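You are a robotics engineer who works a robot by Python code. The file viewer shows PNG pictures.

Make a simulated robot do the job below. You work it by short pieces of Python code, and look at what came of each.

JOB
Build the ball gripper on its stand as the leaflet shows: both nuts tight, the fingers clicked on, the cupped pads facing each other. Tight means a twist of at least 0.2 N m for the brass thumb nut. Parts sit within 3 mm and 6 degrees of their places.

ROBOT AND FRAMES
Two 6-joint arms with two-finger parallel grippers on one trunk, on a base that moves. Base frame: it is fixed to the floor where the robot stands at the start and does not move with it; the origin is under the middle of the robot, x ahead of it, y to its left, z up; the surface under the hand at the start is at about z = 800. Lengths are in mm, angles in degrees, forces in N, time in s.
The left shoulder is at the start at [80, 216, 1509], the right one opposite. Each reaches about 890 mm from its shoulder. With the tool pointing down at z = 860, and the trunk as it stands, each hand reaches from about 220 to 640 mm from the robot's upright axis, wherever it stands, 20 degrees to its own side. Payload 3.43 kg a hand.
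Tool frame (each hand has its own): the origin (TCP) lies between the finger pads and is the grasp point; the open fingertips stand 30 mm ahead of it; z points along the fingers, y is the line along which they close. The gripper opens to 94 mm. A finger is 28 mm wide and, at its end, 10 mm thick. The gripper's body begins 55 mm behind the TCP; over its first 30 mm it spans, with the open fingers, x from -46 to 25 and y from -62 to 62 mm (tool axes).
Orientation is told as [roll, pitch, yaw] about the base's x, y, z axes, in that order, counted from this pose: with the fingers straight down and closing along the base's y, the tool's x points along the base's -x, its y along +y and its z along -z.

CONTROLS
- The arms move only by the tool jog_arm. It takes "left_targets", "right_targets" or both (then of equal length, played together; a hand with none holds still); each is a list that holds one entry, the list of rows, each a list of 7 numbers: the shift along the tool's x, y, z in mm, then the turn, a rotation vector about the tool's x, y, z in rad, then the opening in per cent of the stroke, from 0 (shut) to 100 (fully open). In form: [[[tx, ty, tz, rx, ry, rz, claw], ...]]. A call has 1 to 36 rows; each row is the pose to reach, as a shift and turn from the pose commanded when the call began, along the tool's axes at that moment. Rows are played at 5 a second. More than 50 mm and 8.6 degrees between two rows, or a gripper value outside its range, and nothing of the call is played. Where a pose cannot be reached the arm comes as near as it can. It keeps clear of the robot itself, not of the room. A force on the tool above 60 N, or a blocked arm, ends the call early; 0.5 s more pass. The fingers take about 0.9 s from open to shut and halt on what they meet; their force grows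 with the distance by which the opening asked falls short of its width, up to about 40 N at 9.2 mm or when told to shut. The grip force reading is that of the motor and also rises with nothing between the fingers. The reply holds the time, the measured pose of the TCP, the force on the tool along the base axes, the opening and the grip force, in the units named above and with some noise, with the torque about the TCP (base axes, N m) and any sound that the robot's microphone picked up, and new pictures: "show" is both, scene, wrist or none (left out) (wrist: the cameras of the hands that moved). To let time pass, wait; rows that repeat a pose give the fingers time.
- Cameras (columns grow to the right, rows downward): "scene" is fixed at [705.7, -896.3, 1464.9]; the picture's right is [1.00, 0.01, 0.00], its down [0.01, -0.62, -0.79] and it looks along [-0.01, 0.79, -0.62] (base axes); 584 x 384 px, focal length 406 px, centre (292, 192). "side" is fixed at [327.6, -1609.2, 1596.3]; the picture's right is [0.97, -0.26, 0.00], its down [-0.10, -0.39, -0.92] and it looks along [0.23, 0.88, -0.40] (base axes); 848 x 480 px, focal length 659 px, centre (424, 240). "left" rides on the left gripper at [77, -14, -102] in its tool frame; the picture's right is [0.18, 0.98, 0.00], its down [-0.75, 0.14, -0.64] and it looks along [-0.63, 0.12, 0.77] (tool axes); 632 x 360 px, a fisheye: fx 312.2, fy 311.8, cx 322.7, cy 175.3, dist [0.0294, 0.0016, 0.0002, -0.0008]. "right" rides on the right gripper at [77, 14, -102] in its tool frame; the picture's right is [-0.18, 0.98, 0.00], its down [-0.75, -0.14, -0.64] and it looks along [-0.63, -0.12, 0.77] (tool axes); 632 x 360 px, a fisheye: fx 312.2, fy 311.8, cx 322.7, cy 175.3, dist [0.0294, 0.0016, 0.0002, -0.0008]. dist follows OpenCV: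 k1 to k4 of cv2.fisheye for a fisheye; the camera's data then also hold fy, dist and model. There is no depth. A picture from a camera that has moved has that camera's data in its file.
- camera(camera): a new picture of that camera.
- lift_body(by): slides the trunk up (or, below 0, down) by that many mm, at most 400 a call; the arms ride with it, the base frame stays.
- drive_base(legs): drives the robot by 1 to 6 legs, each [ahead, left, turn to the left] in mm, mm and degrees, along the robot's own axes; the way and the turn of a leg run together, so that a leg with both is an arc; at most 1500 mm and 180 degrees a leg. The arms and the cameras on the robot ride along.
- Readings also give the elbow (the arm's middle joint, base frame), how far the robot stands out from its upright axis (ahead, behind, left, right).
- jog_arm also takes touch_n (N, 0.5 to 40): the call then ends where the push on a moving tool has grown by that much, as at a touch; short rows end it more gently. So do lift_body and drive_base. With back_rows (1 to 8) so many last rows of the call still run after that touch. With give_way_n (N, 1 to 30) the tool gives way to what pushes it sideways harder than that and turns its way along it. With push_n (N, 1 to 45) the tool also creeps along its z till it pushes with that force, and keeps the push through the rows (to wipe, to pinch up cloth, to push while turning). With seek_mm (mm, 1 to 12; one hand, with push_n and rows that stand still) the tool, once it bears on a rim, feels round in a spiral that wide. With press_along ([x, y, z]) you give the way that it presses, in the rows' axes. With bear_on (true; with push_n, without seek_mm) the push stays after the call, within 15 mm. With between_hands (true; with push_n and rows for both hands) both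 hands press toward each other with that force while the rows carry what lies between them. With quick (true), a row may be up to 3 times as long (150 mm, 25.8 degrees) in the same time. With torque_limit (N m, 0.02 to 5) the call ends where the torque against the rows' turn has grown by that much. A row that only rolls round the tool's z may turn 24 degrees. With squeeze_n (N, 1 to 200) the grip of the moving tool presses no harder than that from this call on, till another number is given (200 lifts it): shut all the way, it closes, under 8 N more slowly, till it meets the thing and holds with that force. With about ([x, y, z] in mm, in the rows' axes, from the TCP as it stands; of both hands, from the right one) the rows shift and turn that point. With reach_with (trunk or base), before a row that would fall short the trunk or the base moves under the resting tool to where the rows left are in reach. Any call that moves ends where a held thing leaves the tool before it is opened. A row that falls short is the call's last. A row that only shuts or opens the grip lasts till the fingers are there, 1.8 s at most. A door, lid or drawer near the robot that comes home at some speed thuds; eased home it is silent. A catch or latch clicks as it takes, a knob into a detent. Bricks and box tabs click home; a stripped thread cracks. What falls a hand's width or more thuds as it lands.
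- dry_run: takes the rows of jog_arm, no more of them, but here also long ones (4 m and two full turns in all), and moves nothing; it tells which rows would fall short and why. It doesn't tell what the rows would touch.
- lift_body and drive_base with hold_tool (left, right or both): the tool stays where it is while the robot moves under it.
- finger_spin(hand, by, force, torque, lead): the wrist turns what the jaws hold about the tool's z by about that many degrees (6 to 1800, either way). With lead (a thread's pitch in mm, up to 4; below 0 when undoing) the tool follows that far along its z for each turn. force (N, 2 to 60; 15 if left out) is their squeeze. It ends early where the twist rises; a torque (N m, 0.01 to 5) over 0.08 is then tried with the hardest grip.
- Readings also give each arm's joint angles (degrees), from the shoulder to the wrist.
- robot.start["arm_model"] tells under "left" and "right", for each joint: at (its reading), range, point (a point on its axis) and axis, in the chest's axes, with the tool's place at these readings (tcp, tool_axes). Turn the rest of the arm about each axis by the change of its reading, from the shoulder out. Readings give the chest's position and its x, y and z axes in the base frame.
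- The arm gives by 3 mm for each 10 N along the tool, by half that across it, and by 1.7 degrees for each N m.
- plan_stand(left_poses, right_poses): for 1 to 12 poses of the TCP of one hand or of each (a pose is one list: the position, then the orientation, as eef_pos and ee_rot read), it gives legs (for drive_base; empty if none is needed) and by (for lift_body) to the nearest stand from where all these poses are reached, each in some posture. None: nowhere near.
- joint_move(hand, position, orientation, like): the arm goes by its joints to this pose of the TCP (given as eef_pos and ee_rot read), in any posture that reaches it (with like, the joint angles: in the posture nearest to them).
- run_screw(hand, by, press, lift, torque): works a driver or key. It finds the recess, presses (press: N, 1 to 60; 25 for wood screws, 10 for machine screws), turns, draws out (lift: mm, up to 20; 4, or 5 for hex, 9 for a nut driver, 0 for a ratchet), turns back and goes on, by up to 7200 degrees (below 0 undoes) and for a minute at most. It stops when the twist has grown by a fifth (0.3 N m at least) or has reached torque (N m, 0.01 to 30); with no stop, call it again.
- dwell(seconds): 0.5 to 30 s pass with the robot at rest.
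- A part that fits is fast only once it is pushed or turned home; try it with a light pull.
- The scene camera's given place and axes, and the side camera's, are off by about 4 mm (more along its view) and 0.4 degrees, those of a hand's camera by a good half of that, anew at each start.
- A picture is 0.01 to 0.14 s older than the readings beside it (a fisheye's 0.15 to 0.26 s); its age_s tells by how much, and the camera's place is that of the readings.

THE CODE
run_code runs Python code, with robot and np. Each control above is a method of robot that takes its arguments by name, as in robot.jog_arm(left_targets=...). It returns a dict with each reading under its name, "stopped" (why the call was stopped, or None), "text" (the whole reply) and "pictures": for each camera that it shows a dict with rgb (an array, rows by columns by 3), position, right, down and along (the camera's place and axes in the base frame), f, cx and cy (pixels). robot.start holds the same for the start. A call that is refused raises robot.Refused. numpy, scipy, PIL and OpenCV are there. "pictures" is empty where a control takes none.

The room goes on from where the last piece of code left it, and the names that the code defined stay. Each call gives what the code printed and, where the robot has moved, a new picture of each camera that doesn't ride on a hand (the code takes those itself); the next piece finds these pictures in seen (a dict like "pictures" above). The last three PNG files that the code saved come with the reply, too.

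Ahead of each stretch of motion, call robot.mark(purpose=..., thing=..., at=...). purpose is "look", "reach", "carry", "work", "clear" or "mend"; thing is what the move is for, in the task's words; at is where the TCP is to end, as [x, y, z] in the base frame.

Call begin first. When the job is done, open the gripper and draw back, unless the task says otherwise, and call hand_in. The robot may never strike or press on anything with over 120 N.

Request:
begin()

```text
The code runs in /workdir/runs/start0.
clock: 0.0
left_eef_pos: [499.2, 157.2, 1054.6]
left_ee_rot: [0.0, 0.0, 0.1]
left_wrist_force: [-0.4, 0.4, -0.9]
left_ft_torque: [0.02, 0.01, 0.0]
left_width: 93.9
left_gripper_force: 0.0
left_joint angles: [-7.9, 13.2, 0.0, 100.9, 0.0, -114.1, 7.9]
left_elbow: [198.5, 198.8, 1160.6]
right_eef_pos: [530.0, -318.1, 1054.1]
right_ee_rot: [-0.1, 0.0, 0.1]
right_wrist_force: [-0.3, 0.3, -0.4]
right_ft_torque: [-0.02, -0.01, 0.01]
right_width: 94.0
right_gripper_force: 0.1
right_joint angles: [12.9, 18.9, 0.0, 92.7, 0.0, -111.6, -12.9]
right_elbow: [229.4, -248.4, 1180.9]
trunk travel left (down, up): [-840.0, 0.0]
robot x, y, heading: [0.3, 1.6, -0.1]
stands out: [576.0, 332.0, 304.0, 381.0]
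chest position: [0.9, -0.3, 1507.9]
chest axes: [[1.0, 0.0, -0.0002], [0.0, 1.0, 0.0], [0.0002, 0.0, 1.0]]
at 0 s; pictures: scene, side
```

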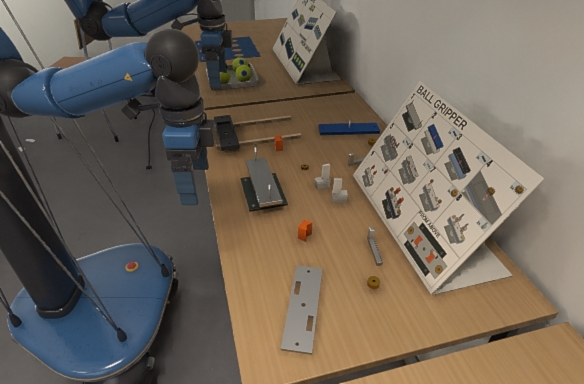

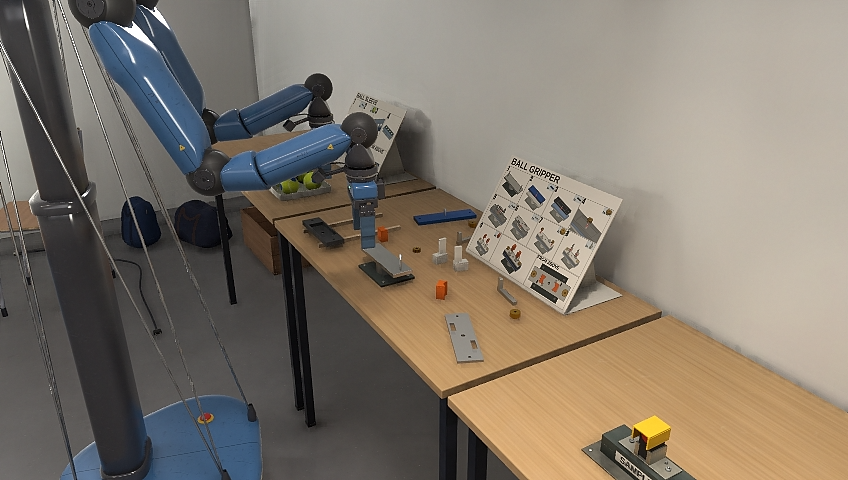

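```python
from PIL import Image
import cv2, json
print(robot.start.keys())
print(robot.start['arm_model'])
P={}
for c in ['scene','side','left','right']:
    r=robot.camera(camera=c)
    P[c]=r['pictures'][c]
    print(c,{k:v for k,v in P[c].items() if k!='rgb'})
def save(rgb,name,crop=None,s=1):
    im=Image.fromarray(np.asarray(rgb).astype(np.uint8))
    if crop: im=im.crop(crop)
    if s!=1: im=im.resize((int(im.width*s),int(im.height*s)),Image.LANCZOS)
    im.save(name)
save(P['left']['rgb'],'l.png',s=2)
save(P['right']['rgb'],'r.png',s=2)
save(P['scene']['rgb'],'s.png',(340,70,560,300),5)
```

```text
dict_keys(['stopped', 'text', 'clock', 'left_eef_pos', 'left_ee_rot', 'left_wrist_force', 'left_ft_torque', 'left_width', 'left_gripper_force', 'left_joint angles', 'left_elbow', 'right_eef_pos', 'right_ee_rot', 'right_wrist_force', 'right_ft_torque', 'right_width', 'right_gripper_force', 'right_joint angles', 'right_elbow', 'trunk travel left (down, up)', 'robot x, y, heading', 'stands out', 'chest position', 'chest axes', 'pictures', 'arm_model'])
{'left': {'at': [-7.85, 13.17, 0.0, 100.91, 0.0, -114.08, 7.85], 'range': [[-107.0, 107.0], [-66.0, 124.0], [0.0, 0.0], [2.0, 147.0], [-164.0, 164.0], [-115.0, 115.0], [-172.0, 172.0]], 'point': [[79.6, 215.7, 102.1], [79.6, 215.7, 0.2], [104.2, 212.3, -105.6], [197.2, 199.5, -344.2], [304.1, 184.7, -336.5], [499.4, 157.8, -248.4], [499.4, 157.8, -318.4]], 'axis': [[-0.0002, 0.0, 1.0], [-0.1366, -0.9906, 0.0], [0.0, 0.0, 0.0], [-0.1366, -0.9906, 0.0], [-0.9043, 0.1247, -0.4083], [-0.1366, -0.9906, 0.0], [-0.0003, 0.0, 1.0]], 'slides': [False, False, False, False, False, False, False], 'tcp': [499.4, 157.8, -453.4], 'tool_axes': [[-1.0, 0.0, -0.0003], [0.0, 1.0, 0.0], [0.0003, 0.0, -1.0]]}, 'right': {'at': [12.9, 18.85, 0.0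, 92.72, 0.0, -111.57, -12.89], 'range': [[-107.0, 107.0], [-66.0, 124.0], [0.0, 0.0], [2.0, 147.0], [-164.0, 164.0], [-115.0, 115.0], [-172.0, 172.0]], 'point': [[79.6, -215.6, 102.1], [79.6, -215.6, 0.2], [113.9, -223.4, -102.7], [228.0, -249.6, -330.8], [333.4, -273.7, -327.8], [529.1, -318.5, -248.3], [529.2, -318.5, -318.3]], 'axis': [[0.0002, 0.0, -1.0], [-0.2232, -0.9748, 0.0], [0.0, 0.0, 0.0], [-0.2232, -0.9748, 0.0], [0.9064, -0.2075, 0.3679], [-0.2232, -0.9748, 0.0], [0.0002, -0.0001, -1.0]], 'slides': [False, False, False, False, False, False, False], 'tcp': [529.2, -318.5, -453.3], 'tool_axes': [[-1.0, 0.0001, -0.0002], [0.0001, 1.0, -0.0001], [0.0002, -0.0001, -1.0]]}}
scene {'position': array([ 705.7, -896.3, 1464.9]), 'right': array([0.9999, 0.0115, 0.    ]), 'down': array([ 0.0071, -0.6166, -0.7873]), 'along': array([-0.0091,  0.7872, -0.6166]), 'f': 406.3, 'cx': 292.0, 'cy': 192.0, 'age_s': 0.044}
side {'position': array([  327.6, -1609.2,  1596.3]), 'right': array([ 0.9667, -0.2558,  0.    ]), 'down': array([-0.1031, -0.3895, -0.9152]), 'along': array([ 0.2342,  0.8848, -0.4029]), 'f': 659.4, 'cx': 424.0, 'cy': 240.0, 'age_s': 0.046}
left {'position': array([ 422.6,  143.1, 1156.7]), 'right': array([-1.841e-01,  9.829e-01, -1.000e-04]), 'down': array([0.7536, 0.1412, 0.642 ]), 'along': array([ 0.631 ,  0.1182, -0.7667]), 'f': 312.2, 'cx': 322.7, 'cy': 175.3, 'fy': 311.8, 'dist': array([ 0.0294,  0.0016,  0.0002, -0.0008]), 'model': 'fisheye', 'age_s': 0.156}
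right {'position': array([ 452.7, -304.2, 1156.7]), 'right': array([1.831e-01, 9.831e-01, 2.000e-04]), 'down': array([ 0.7531, -0.1405,  0.6426]), 'along': array([ 0.6318, -0.1174, -0.7662]), 'f': 312.2, 'cx': 322.7, 'cy': 175.3, 'fy': 311.8, 'dist': array([ 0.0294,  0.0016,  0.0002, -0.0008]), 'model': 'fisheye', 'age_s': 0.216}
at 0 s; pictures: l.png, r.png, s.png
```

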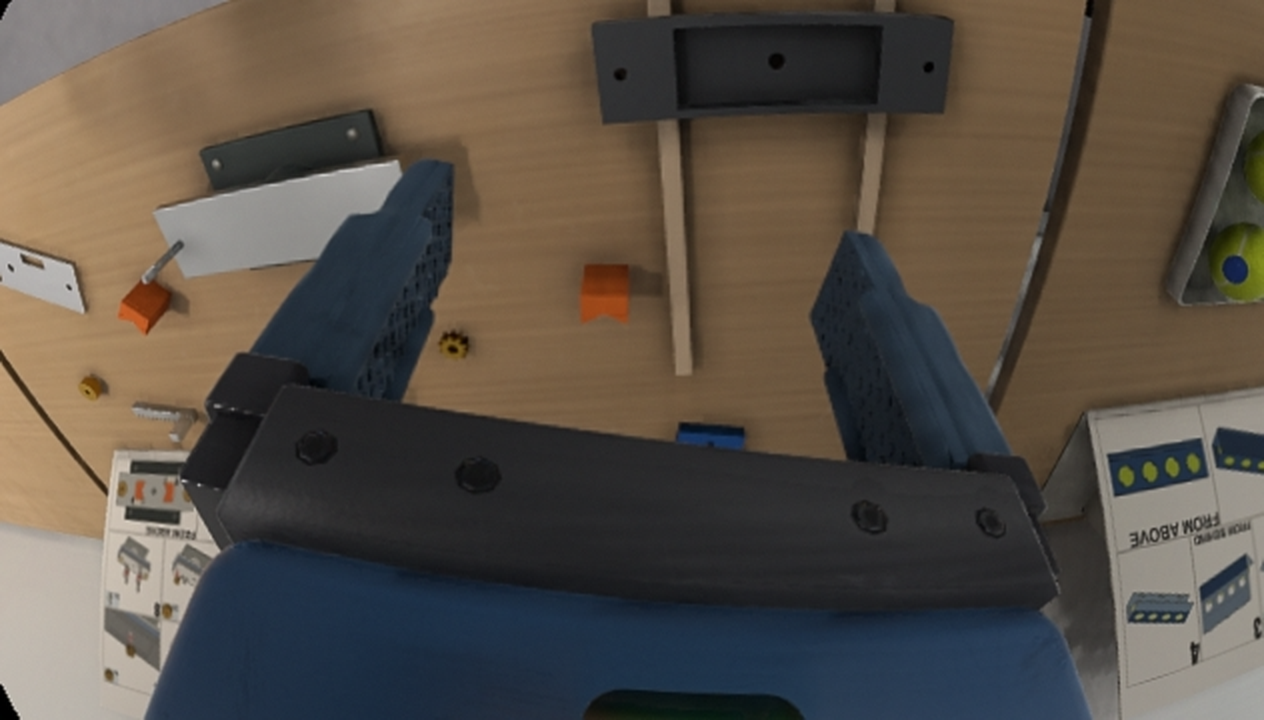

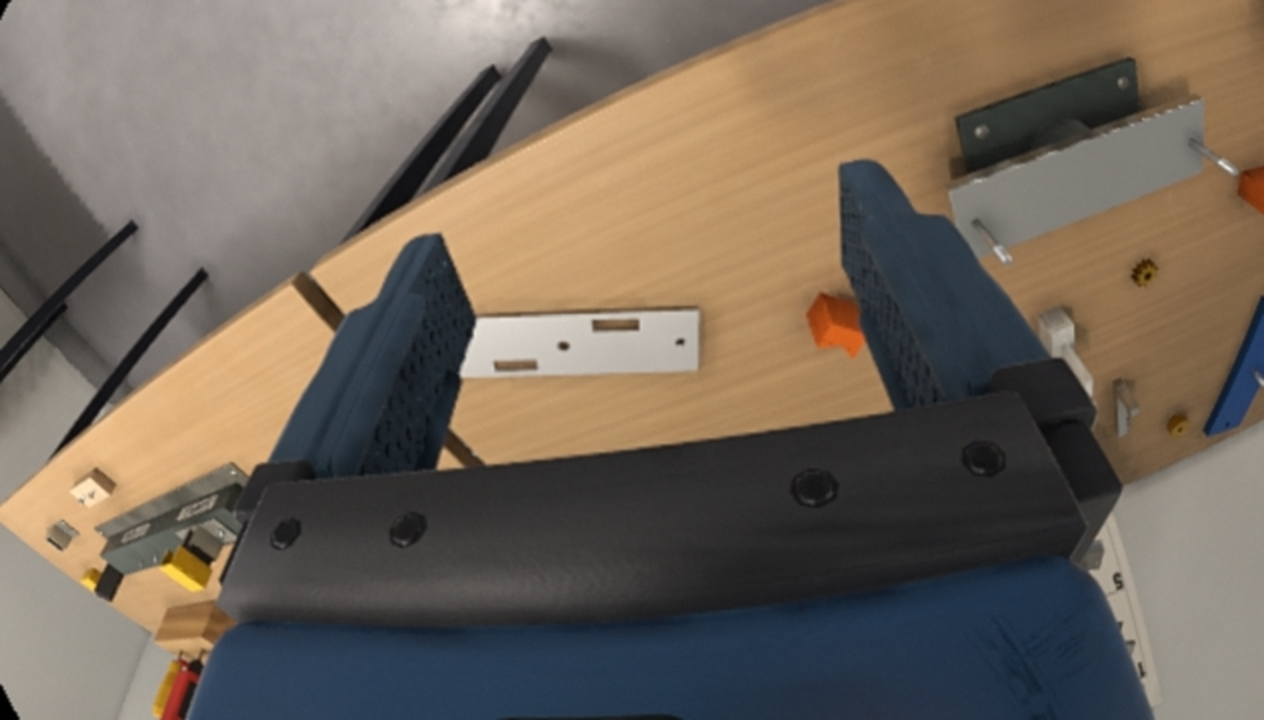

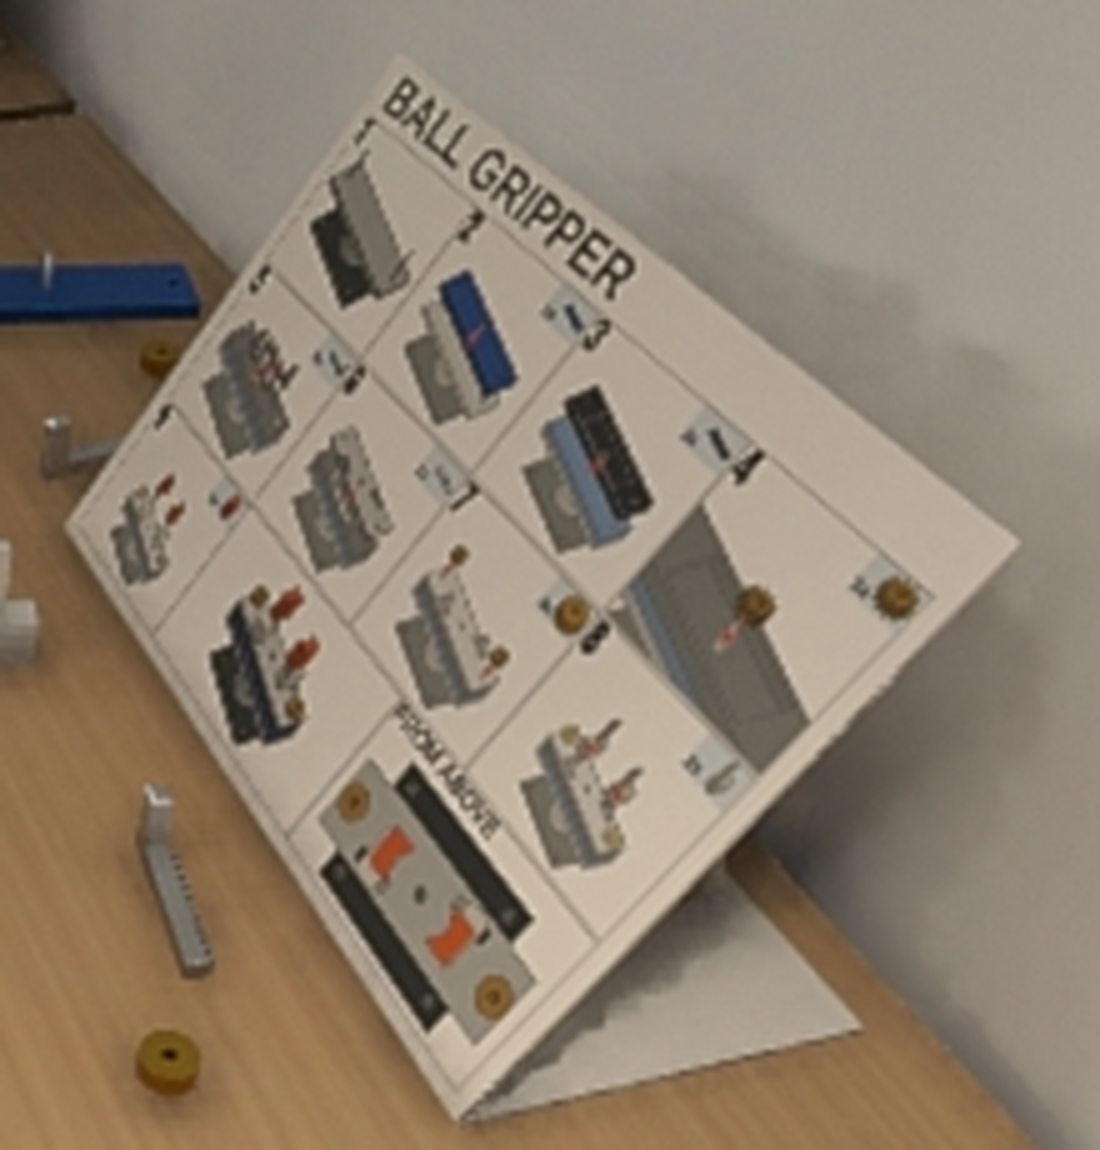

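```python
def avg(c,n=8):
    a=[];
    for i in range(n):
        p=robot.camera(camera=c)['pictures'][c]; a.append(p['rgb'].astype(float))
    p=dict(p); p['rgb']=np.mean(a,0); return p
S0=avg('scene'); D0=avg('side'); L0=avg('left',4); R0=avg('right',4)
save(D0['rgb'],'a.png',(455,145,635,325),7)
save(S0['rgb'],'b.png',(200,100,400,230),7)
save(S0['rgb'],'c.png',(240,200,420,370),7)
```

```text
at 0 s; pictures: a.png, b.png, c.png
```

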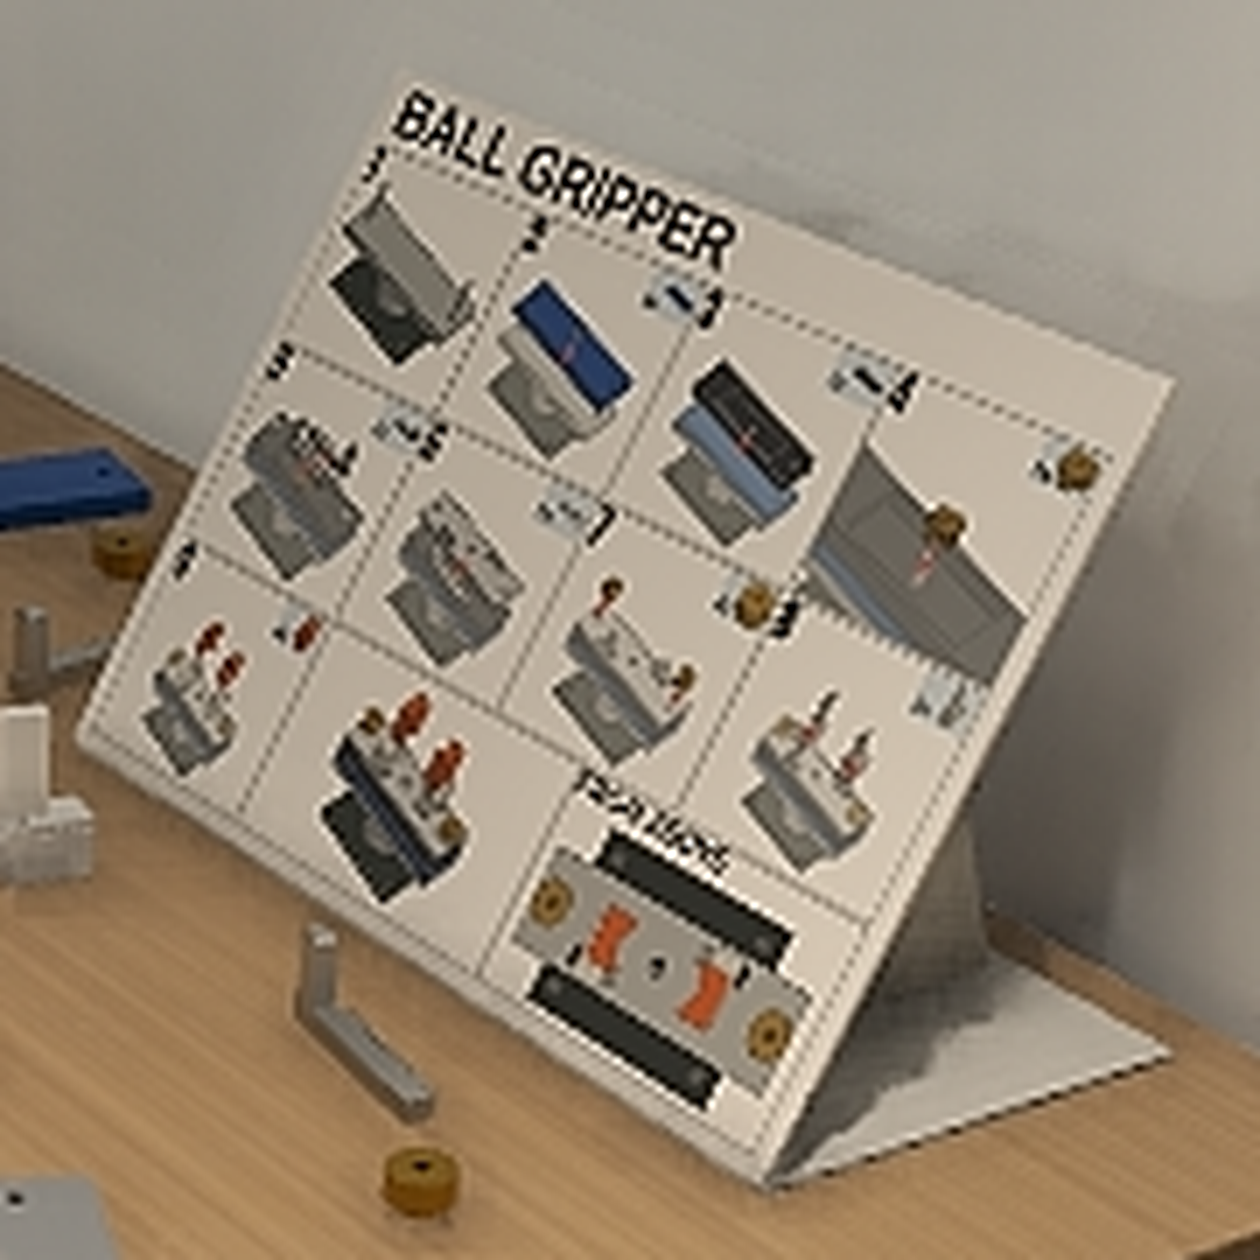

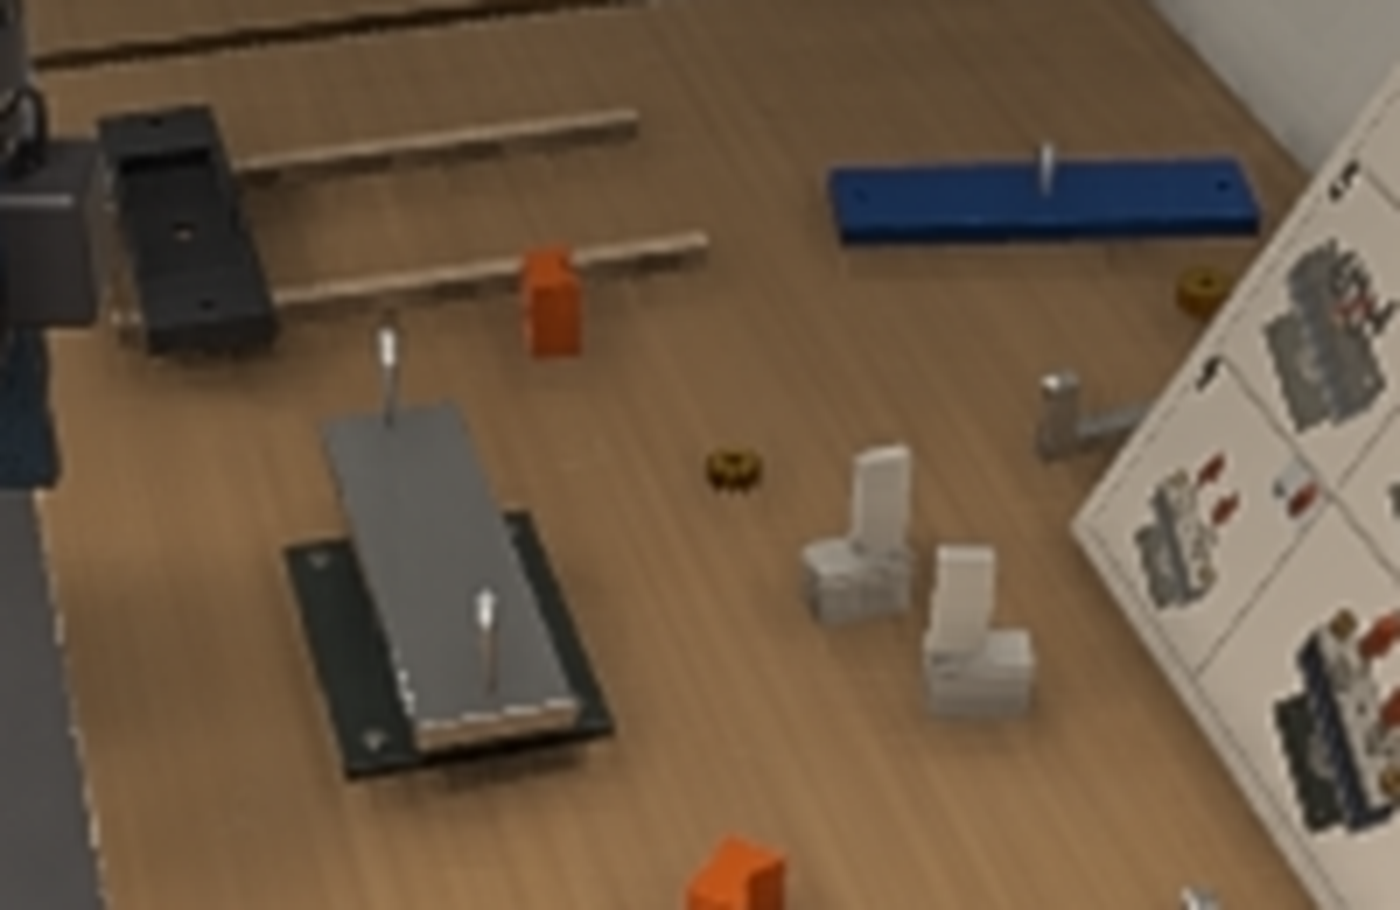

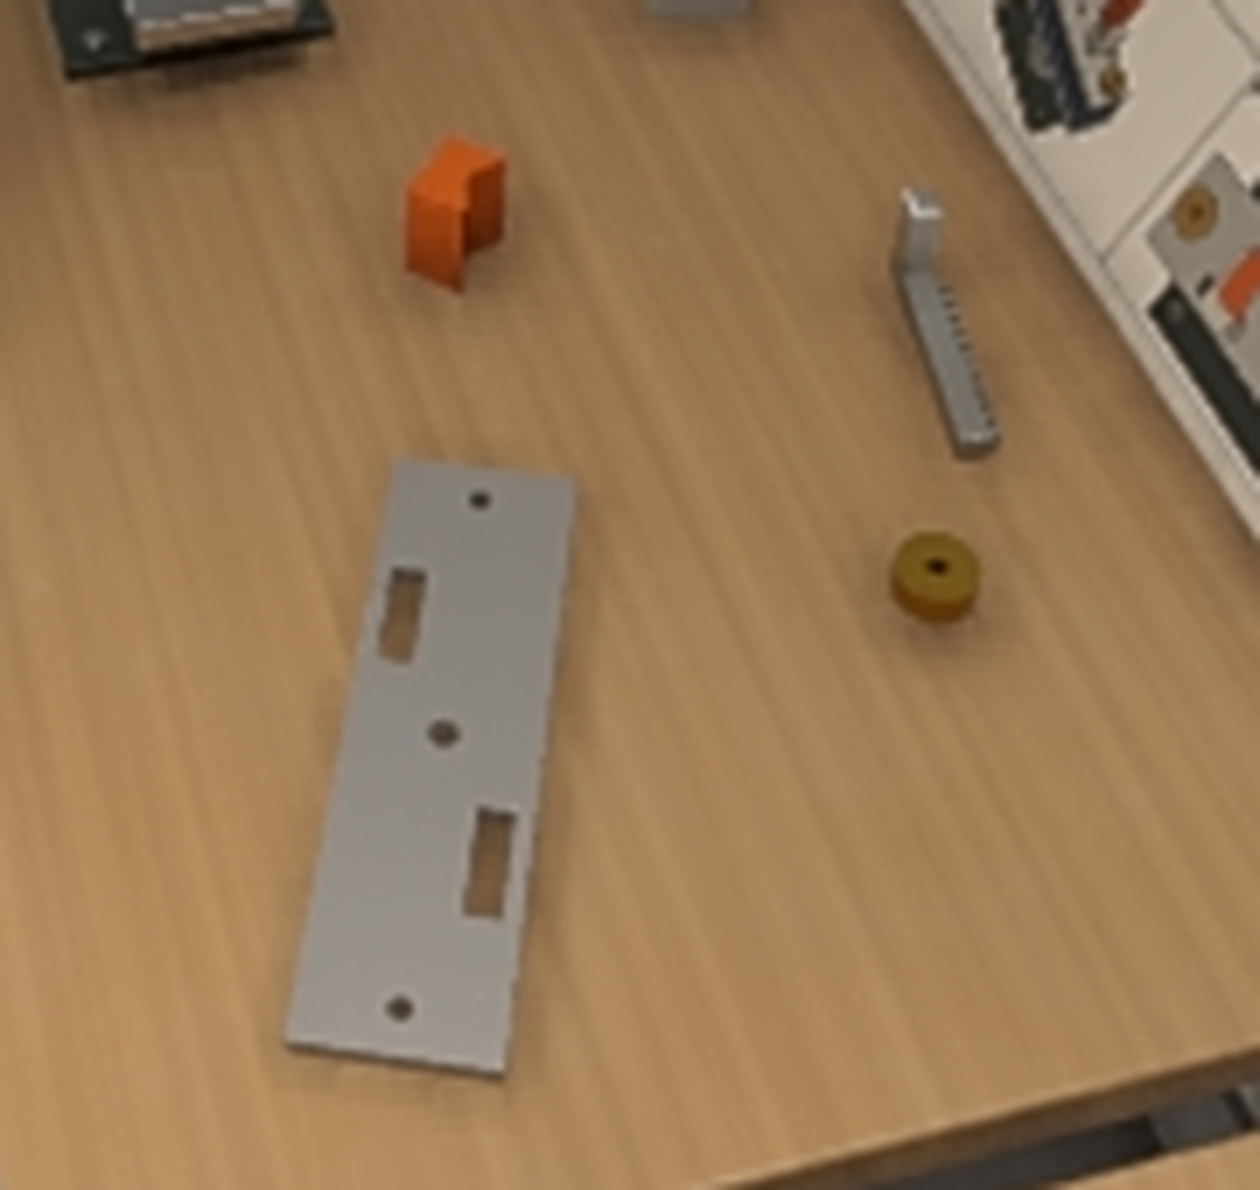

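```python
from scipy.spatial.transform import Rotation as Rot
from scipy.optimize import least_squares
def camR(p): return np.array([p['right'],p['down'],p['along']],float)
def proj(p,X):
    X=np.asarray(X,float); c=(X-np.array(p['position']))@camR(p).T
    if p.get('model')=='fisheye':
        r=np.hypot(c[...,0],c[...,1]); th=np.arctan2(r,c[...,2]); k=p['dist']
        td=th*(1+k[0]*th**2+k[1]*th**4+k[2]*th**6+k[3]*th**8); s=td/np.maximum(r,1e-9)
        return np.stack([p['f']*c[...,0]*s+p['cx'],p['fy']*c[...,1]*s+p['cy']],-1)
    return np.stack([p['f']*c[...,0]/c[...,2]+p['cx'],p['f']*c[...,1]/c[...,2]+p['cy']],-1)
def ray(p,uv):
    u,v=uv
    if p.get('model')=='fisheye':
        x=(u-p['cx'])/p['f']; y=(v-p['cy'])/p['fy']; td=np.hypot(x,y); th=td; k=p['dist']
        for i in range(20): th=td/(1+k[0]*th**2+k[1]*th**4+k[2]*th**6+k[3]*th**8)
        c=np.array([x/max(td,1e-9)*np.sin(th),y/max(td,1e-9)*np.sin(th),np.cos(th)])
    else:
        c=np.array([(u-p['cx'])/p['f'],(v-p['cy'])/p['f'],1.])
    d=np.linalg.solve(camR(p),c); return d/np.linalg.norm(d)
def onz(p,uv,z):
    d=ray(p,uv); o=np.array(p['position']); return o+d*(z-o[2])/d[2]
def tri(obs):
    A=np.zeros((3,3)); b=np.zeros(3)
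    for p,uv in obs:
        d=ray(p,uv); M=np.eye(3)-np.outer(d,d); A+=M; b+=M@np.array(p['position'])
    X=np.linalg.solve(A,b)
    return X,[np.round(proj(p,X)-np.array(uv),2) for p,uv in obs]
def sample(p,X,interp=cv2.INTER_CUBIC):
    uv=proj(p,X).astype(np.float32)-0.5
    return np.clip(cv2.remap(p['rgb'].astype(np.float32),uv[...,0],uv[...,1],interp),0,255)
from PIL import ImageDraw
def ortho(p,z,x0,x1,y0,y1,s=2,grid=50,name=None,gain=1):
    # up = +x, left = +y
    xs=x1-(np.arange(int((x1-x0)*s))+.5)/s; ys=y1-(np.arange(int((y1-y0)*s))+.5)/s
    Y,X=np.meshgrid(ys,xs); im=sample(p,np.stack([X,Y,np.full_like(X,z)],-1))
    im=Image.fromarray(np.clip(im*gain,0,255).astype(np.uint8)); d=ImageDraw.Draw(im,'RGBA')
    if grid:
        for x in np.arange(np.ceil(x0/grid)*grid,x1,grid):
            d.line([(0,(x1-x)*s),(im.width,(x1-x)*s)],fill=(0,255,255,70)); d.text((2,(x1-x)*s),f'{x:.0f}',fill=(255,255,0,255))
        for y in np.arange(np.ceil(y0/grid)*grid,y1,grid):
            d.line([((y1-y)*s,0),((y1-y)*s,im.height)],fill=(0,255,255,70)); d.text(((y1-y)*s+2,2),f'{y:.0f}',fill=(255,255,0,255))
    if name: im.save(name)
    return im
ortho(S0,800,450,1100,-600,400,1.5,50,'a.png')
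# leaflet corners
sc=[(340+398/5,70+55/5),(340+1020/5,70+541/5),(340+460/5,70+1122/5),(340+65/5,70+525/5)]
sd=[(455+403/7,145+70/7),(455+1178/7,145+377/7),(455+765/7,145+1188/7),(455+75/7,145+742/7)]
LC=[]
for a,b in zip(sc,sd):
    X,e=tri([(S0,a),(D0,b)]); print(X.round(1),e); LC.append(X)
LC=np.array(LC)
def leaf(p,name,W=1400,H=1200):
    u,v=np.meshgrid(np.linspace(0,1,W),np.linspace(0,1,H))
    X=((1-u)*(1-v))[...,None]*LC[0]+(u*(1-v))[...,None]*LC[1]+(u*v)[...,None]*LC[2]+((1-u)*v)[...,None]*LC[3]
    im=sample(p,X); save(im,name); return im
a=leaf(S0,'b.png'); b=leaf(D0,'c.png')
```

```text
[ 976.6  -50.4 1106.9] [array([1.36, 1.75]), array([-1.33, -1.27])]
[1120.2 -356.6 1074.4] [array([6.23, 0.06]), array([-3.87,  0.83])]
[ 981.1 -393.4  815.3] [array([3.86, 1.62]), array([-3.28, -0.46])]
[862.9 -18.9 830.2] [array([1.9 , 1.89]), array([-2.07, -1.5 ])]
at 0 s; pictures: a.png, b.png, c.png
```

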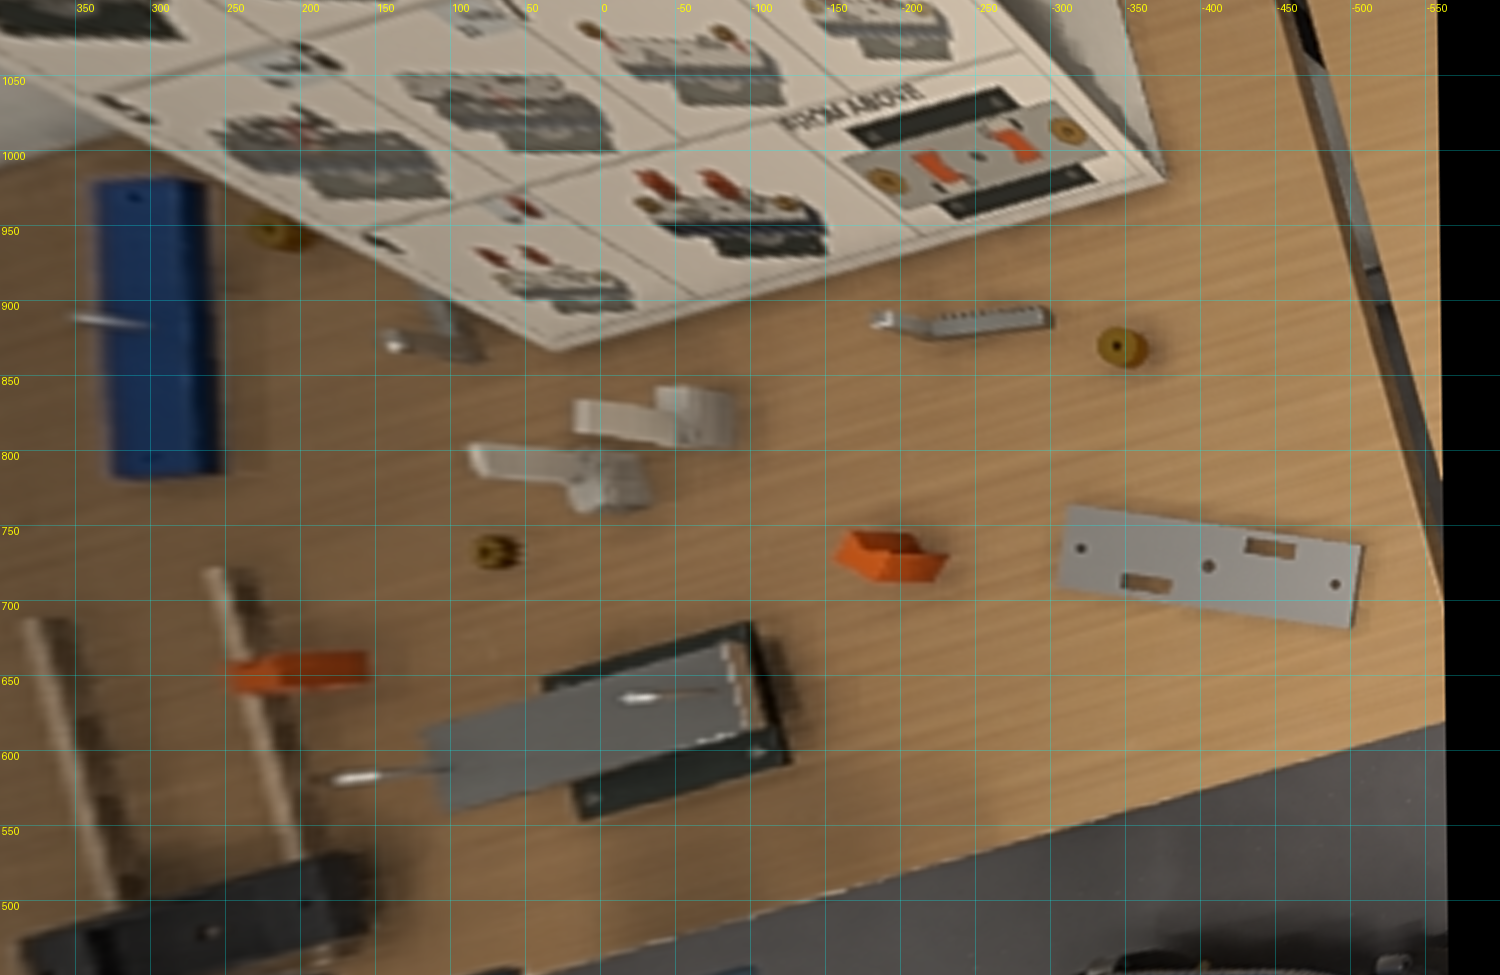

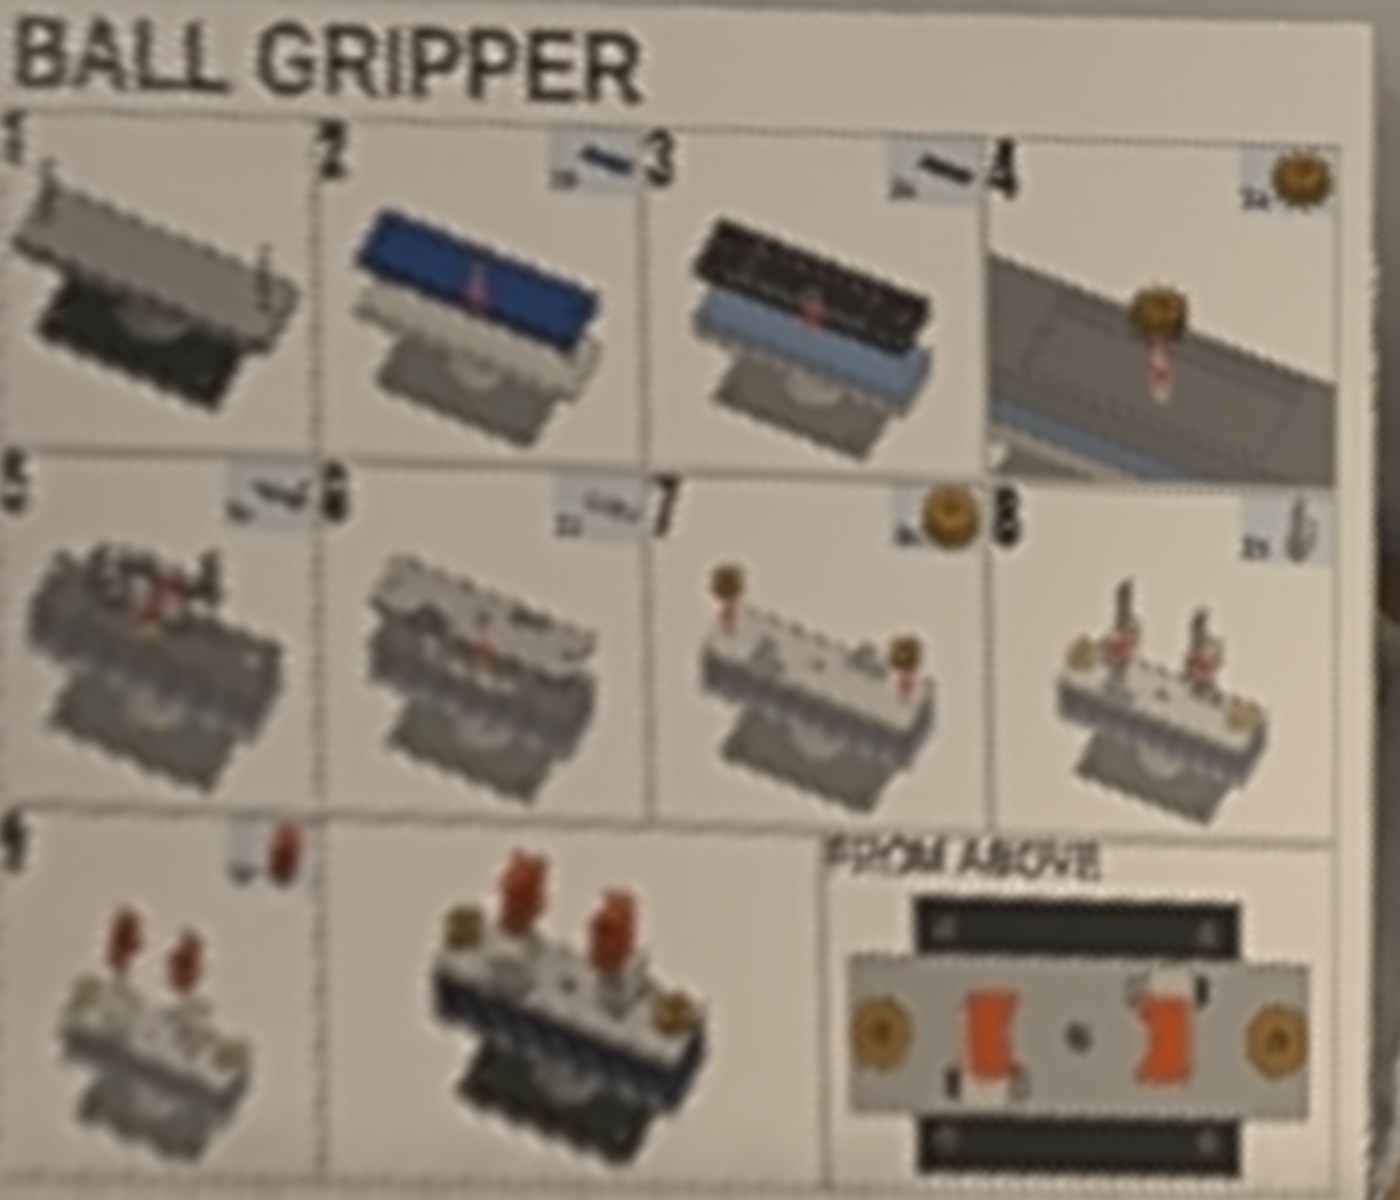

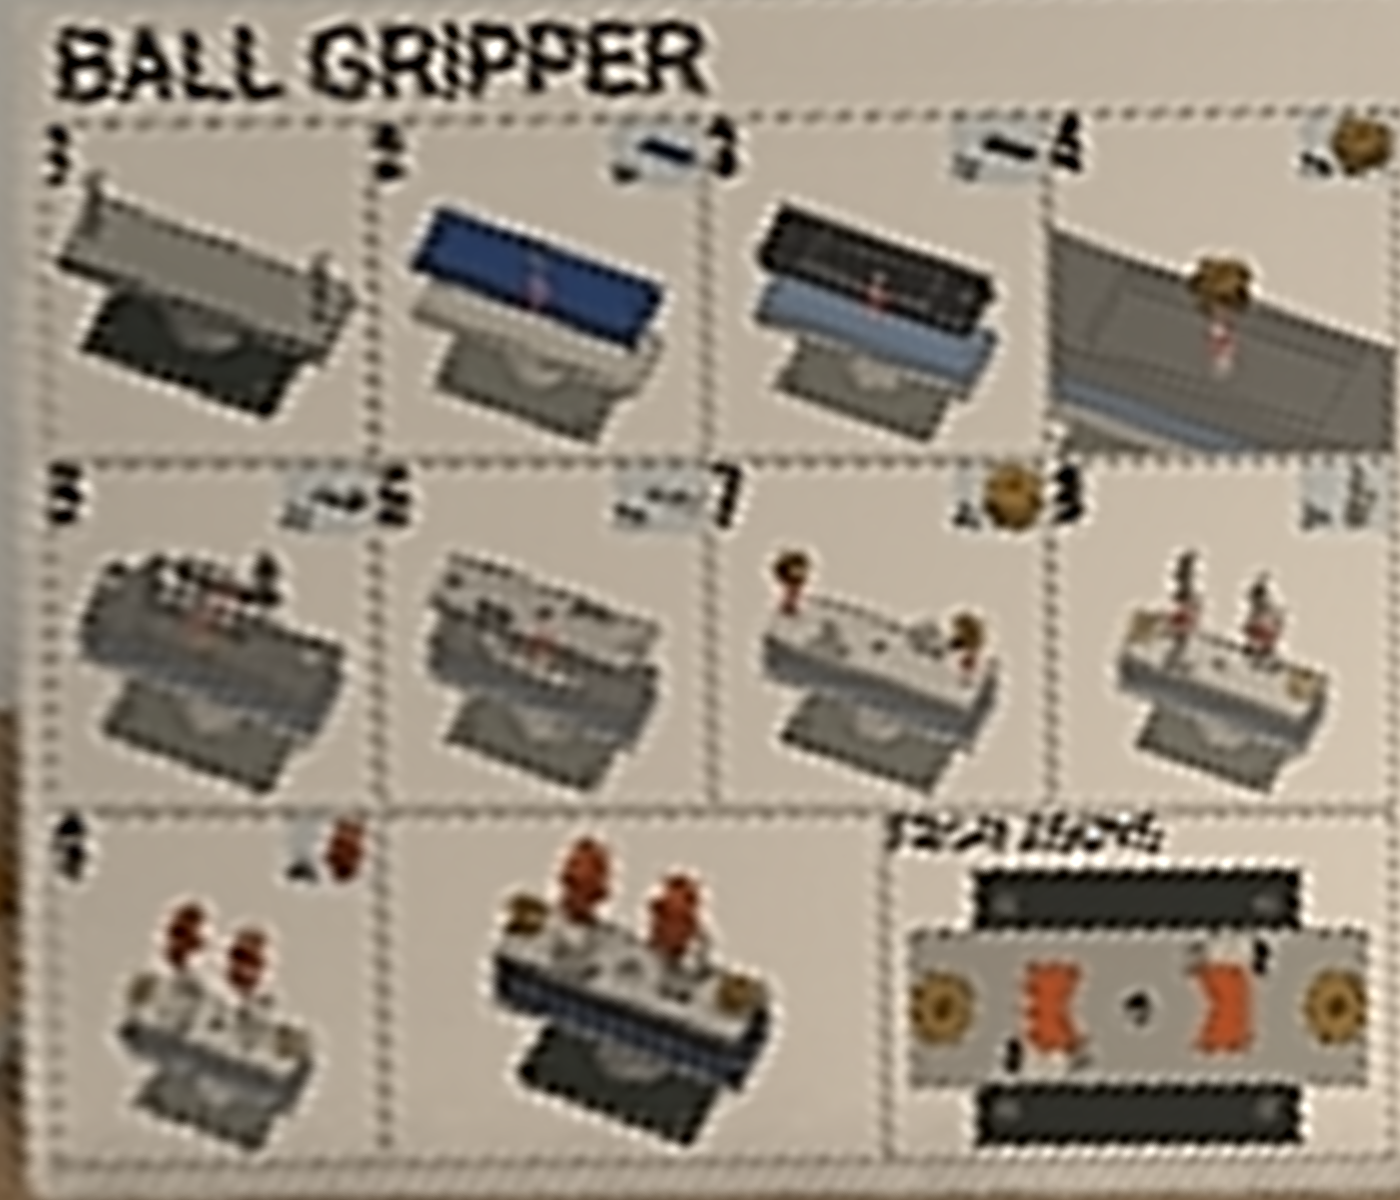

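```python
ortho(L0,800,400,900,-350,400,2,50,'a.png',1.3)
ortho(R0,800,500,1050,-500,350,1.7,50,'b.png',1.1)
save(D0['rgb'],'c.png',(290,190,540,370),6)
print(robot.plan_stand(left_poses=[[880,285,835,0,0,0],[945,205,835,0,0,15],[610,-35,880,0,0,-75],[480,245,850,0,0,-75]],right_poses=[[868,-355,835,0,0,15],[722,-408,835,0,0,80],[610,-35,880,0,0,105]])['text'])
```

```text
legs: None
by: None
at 0 s; pictures: scene, side, a.png, b.png, c.png
```

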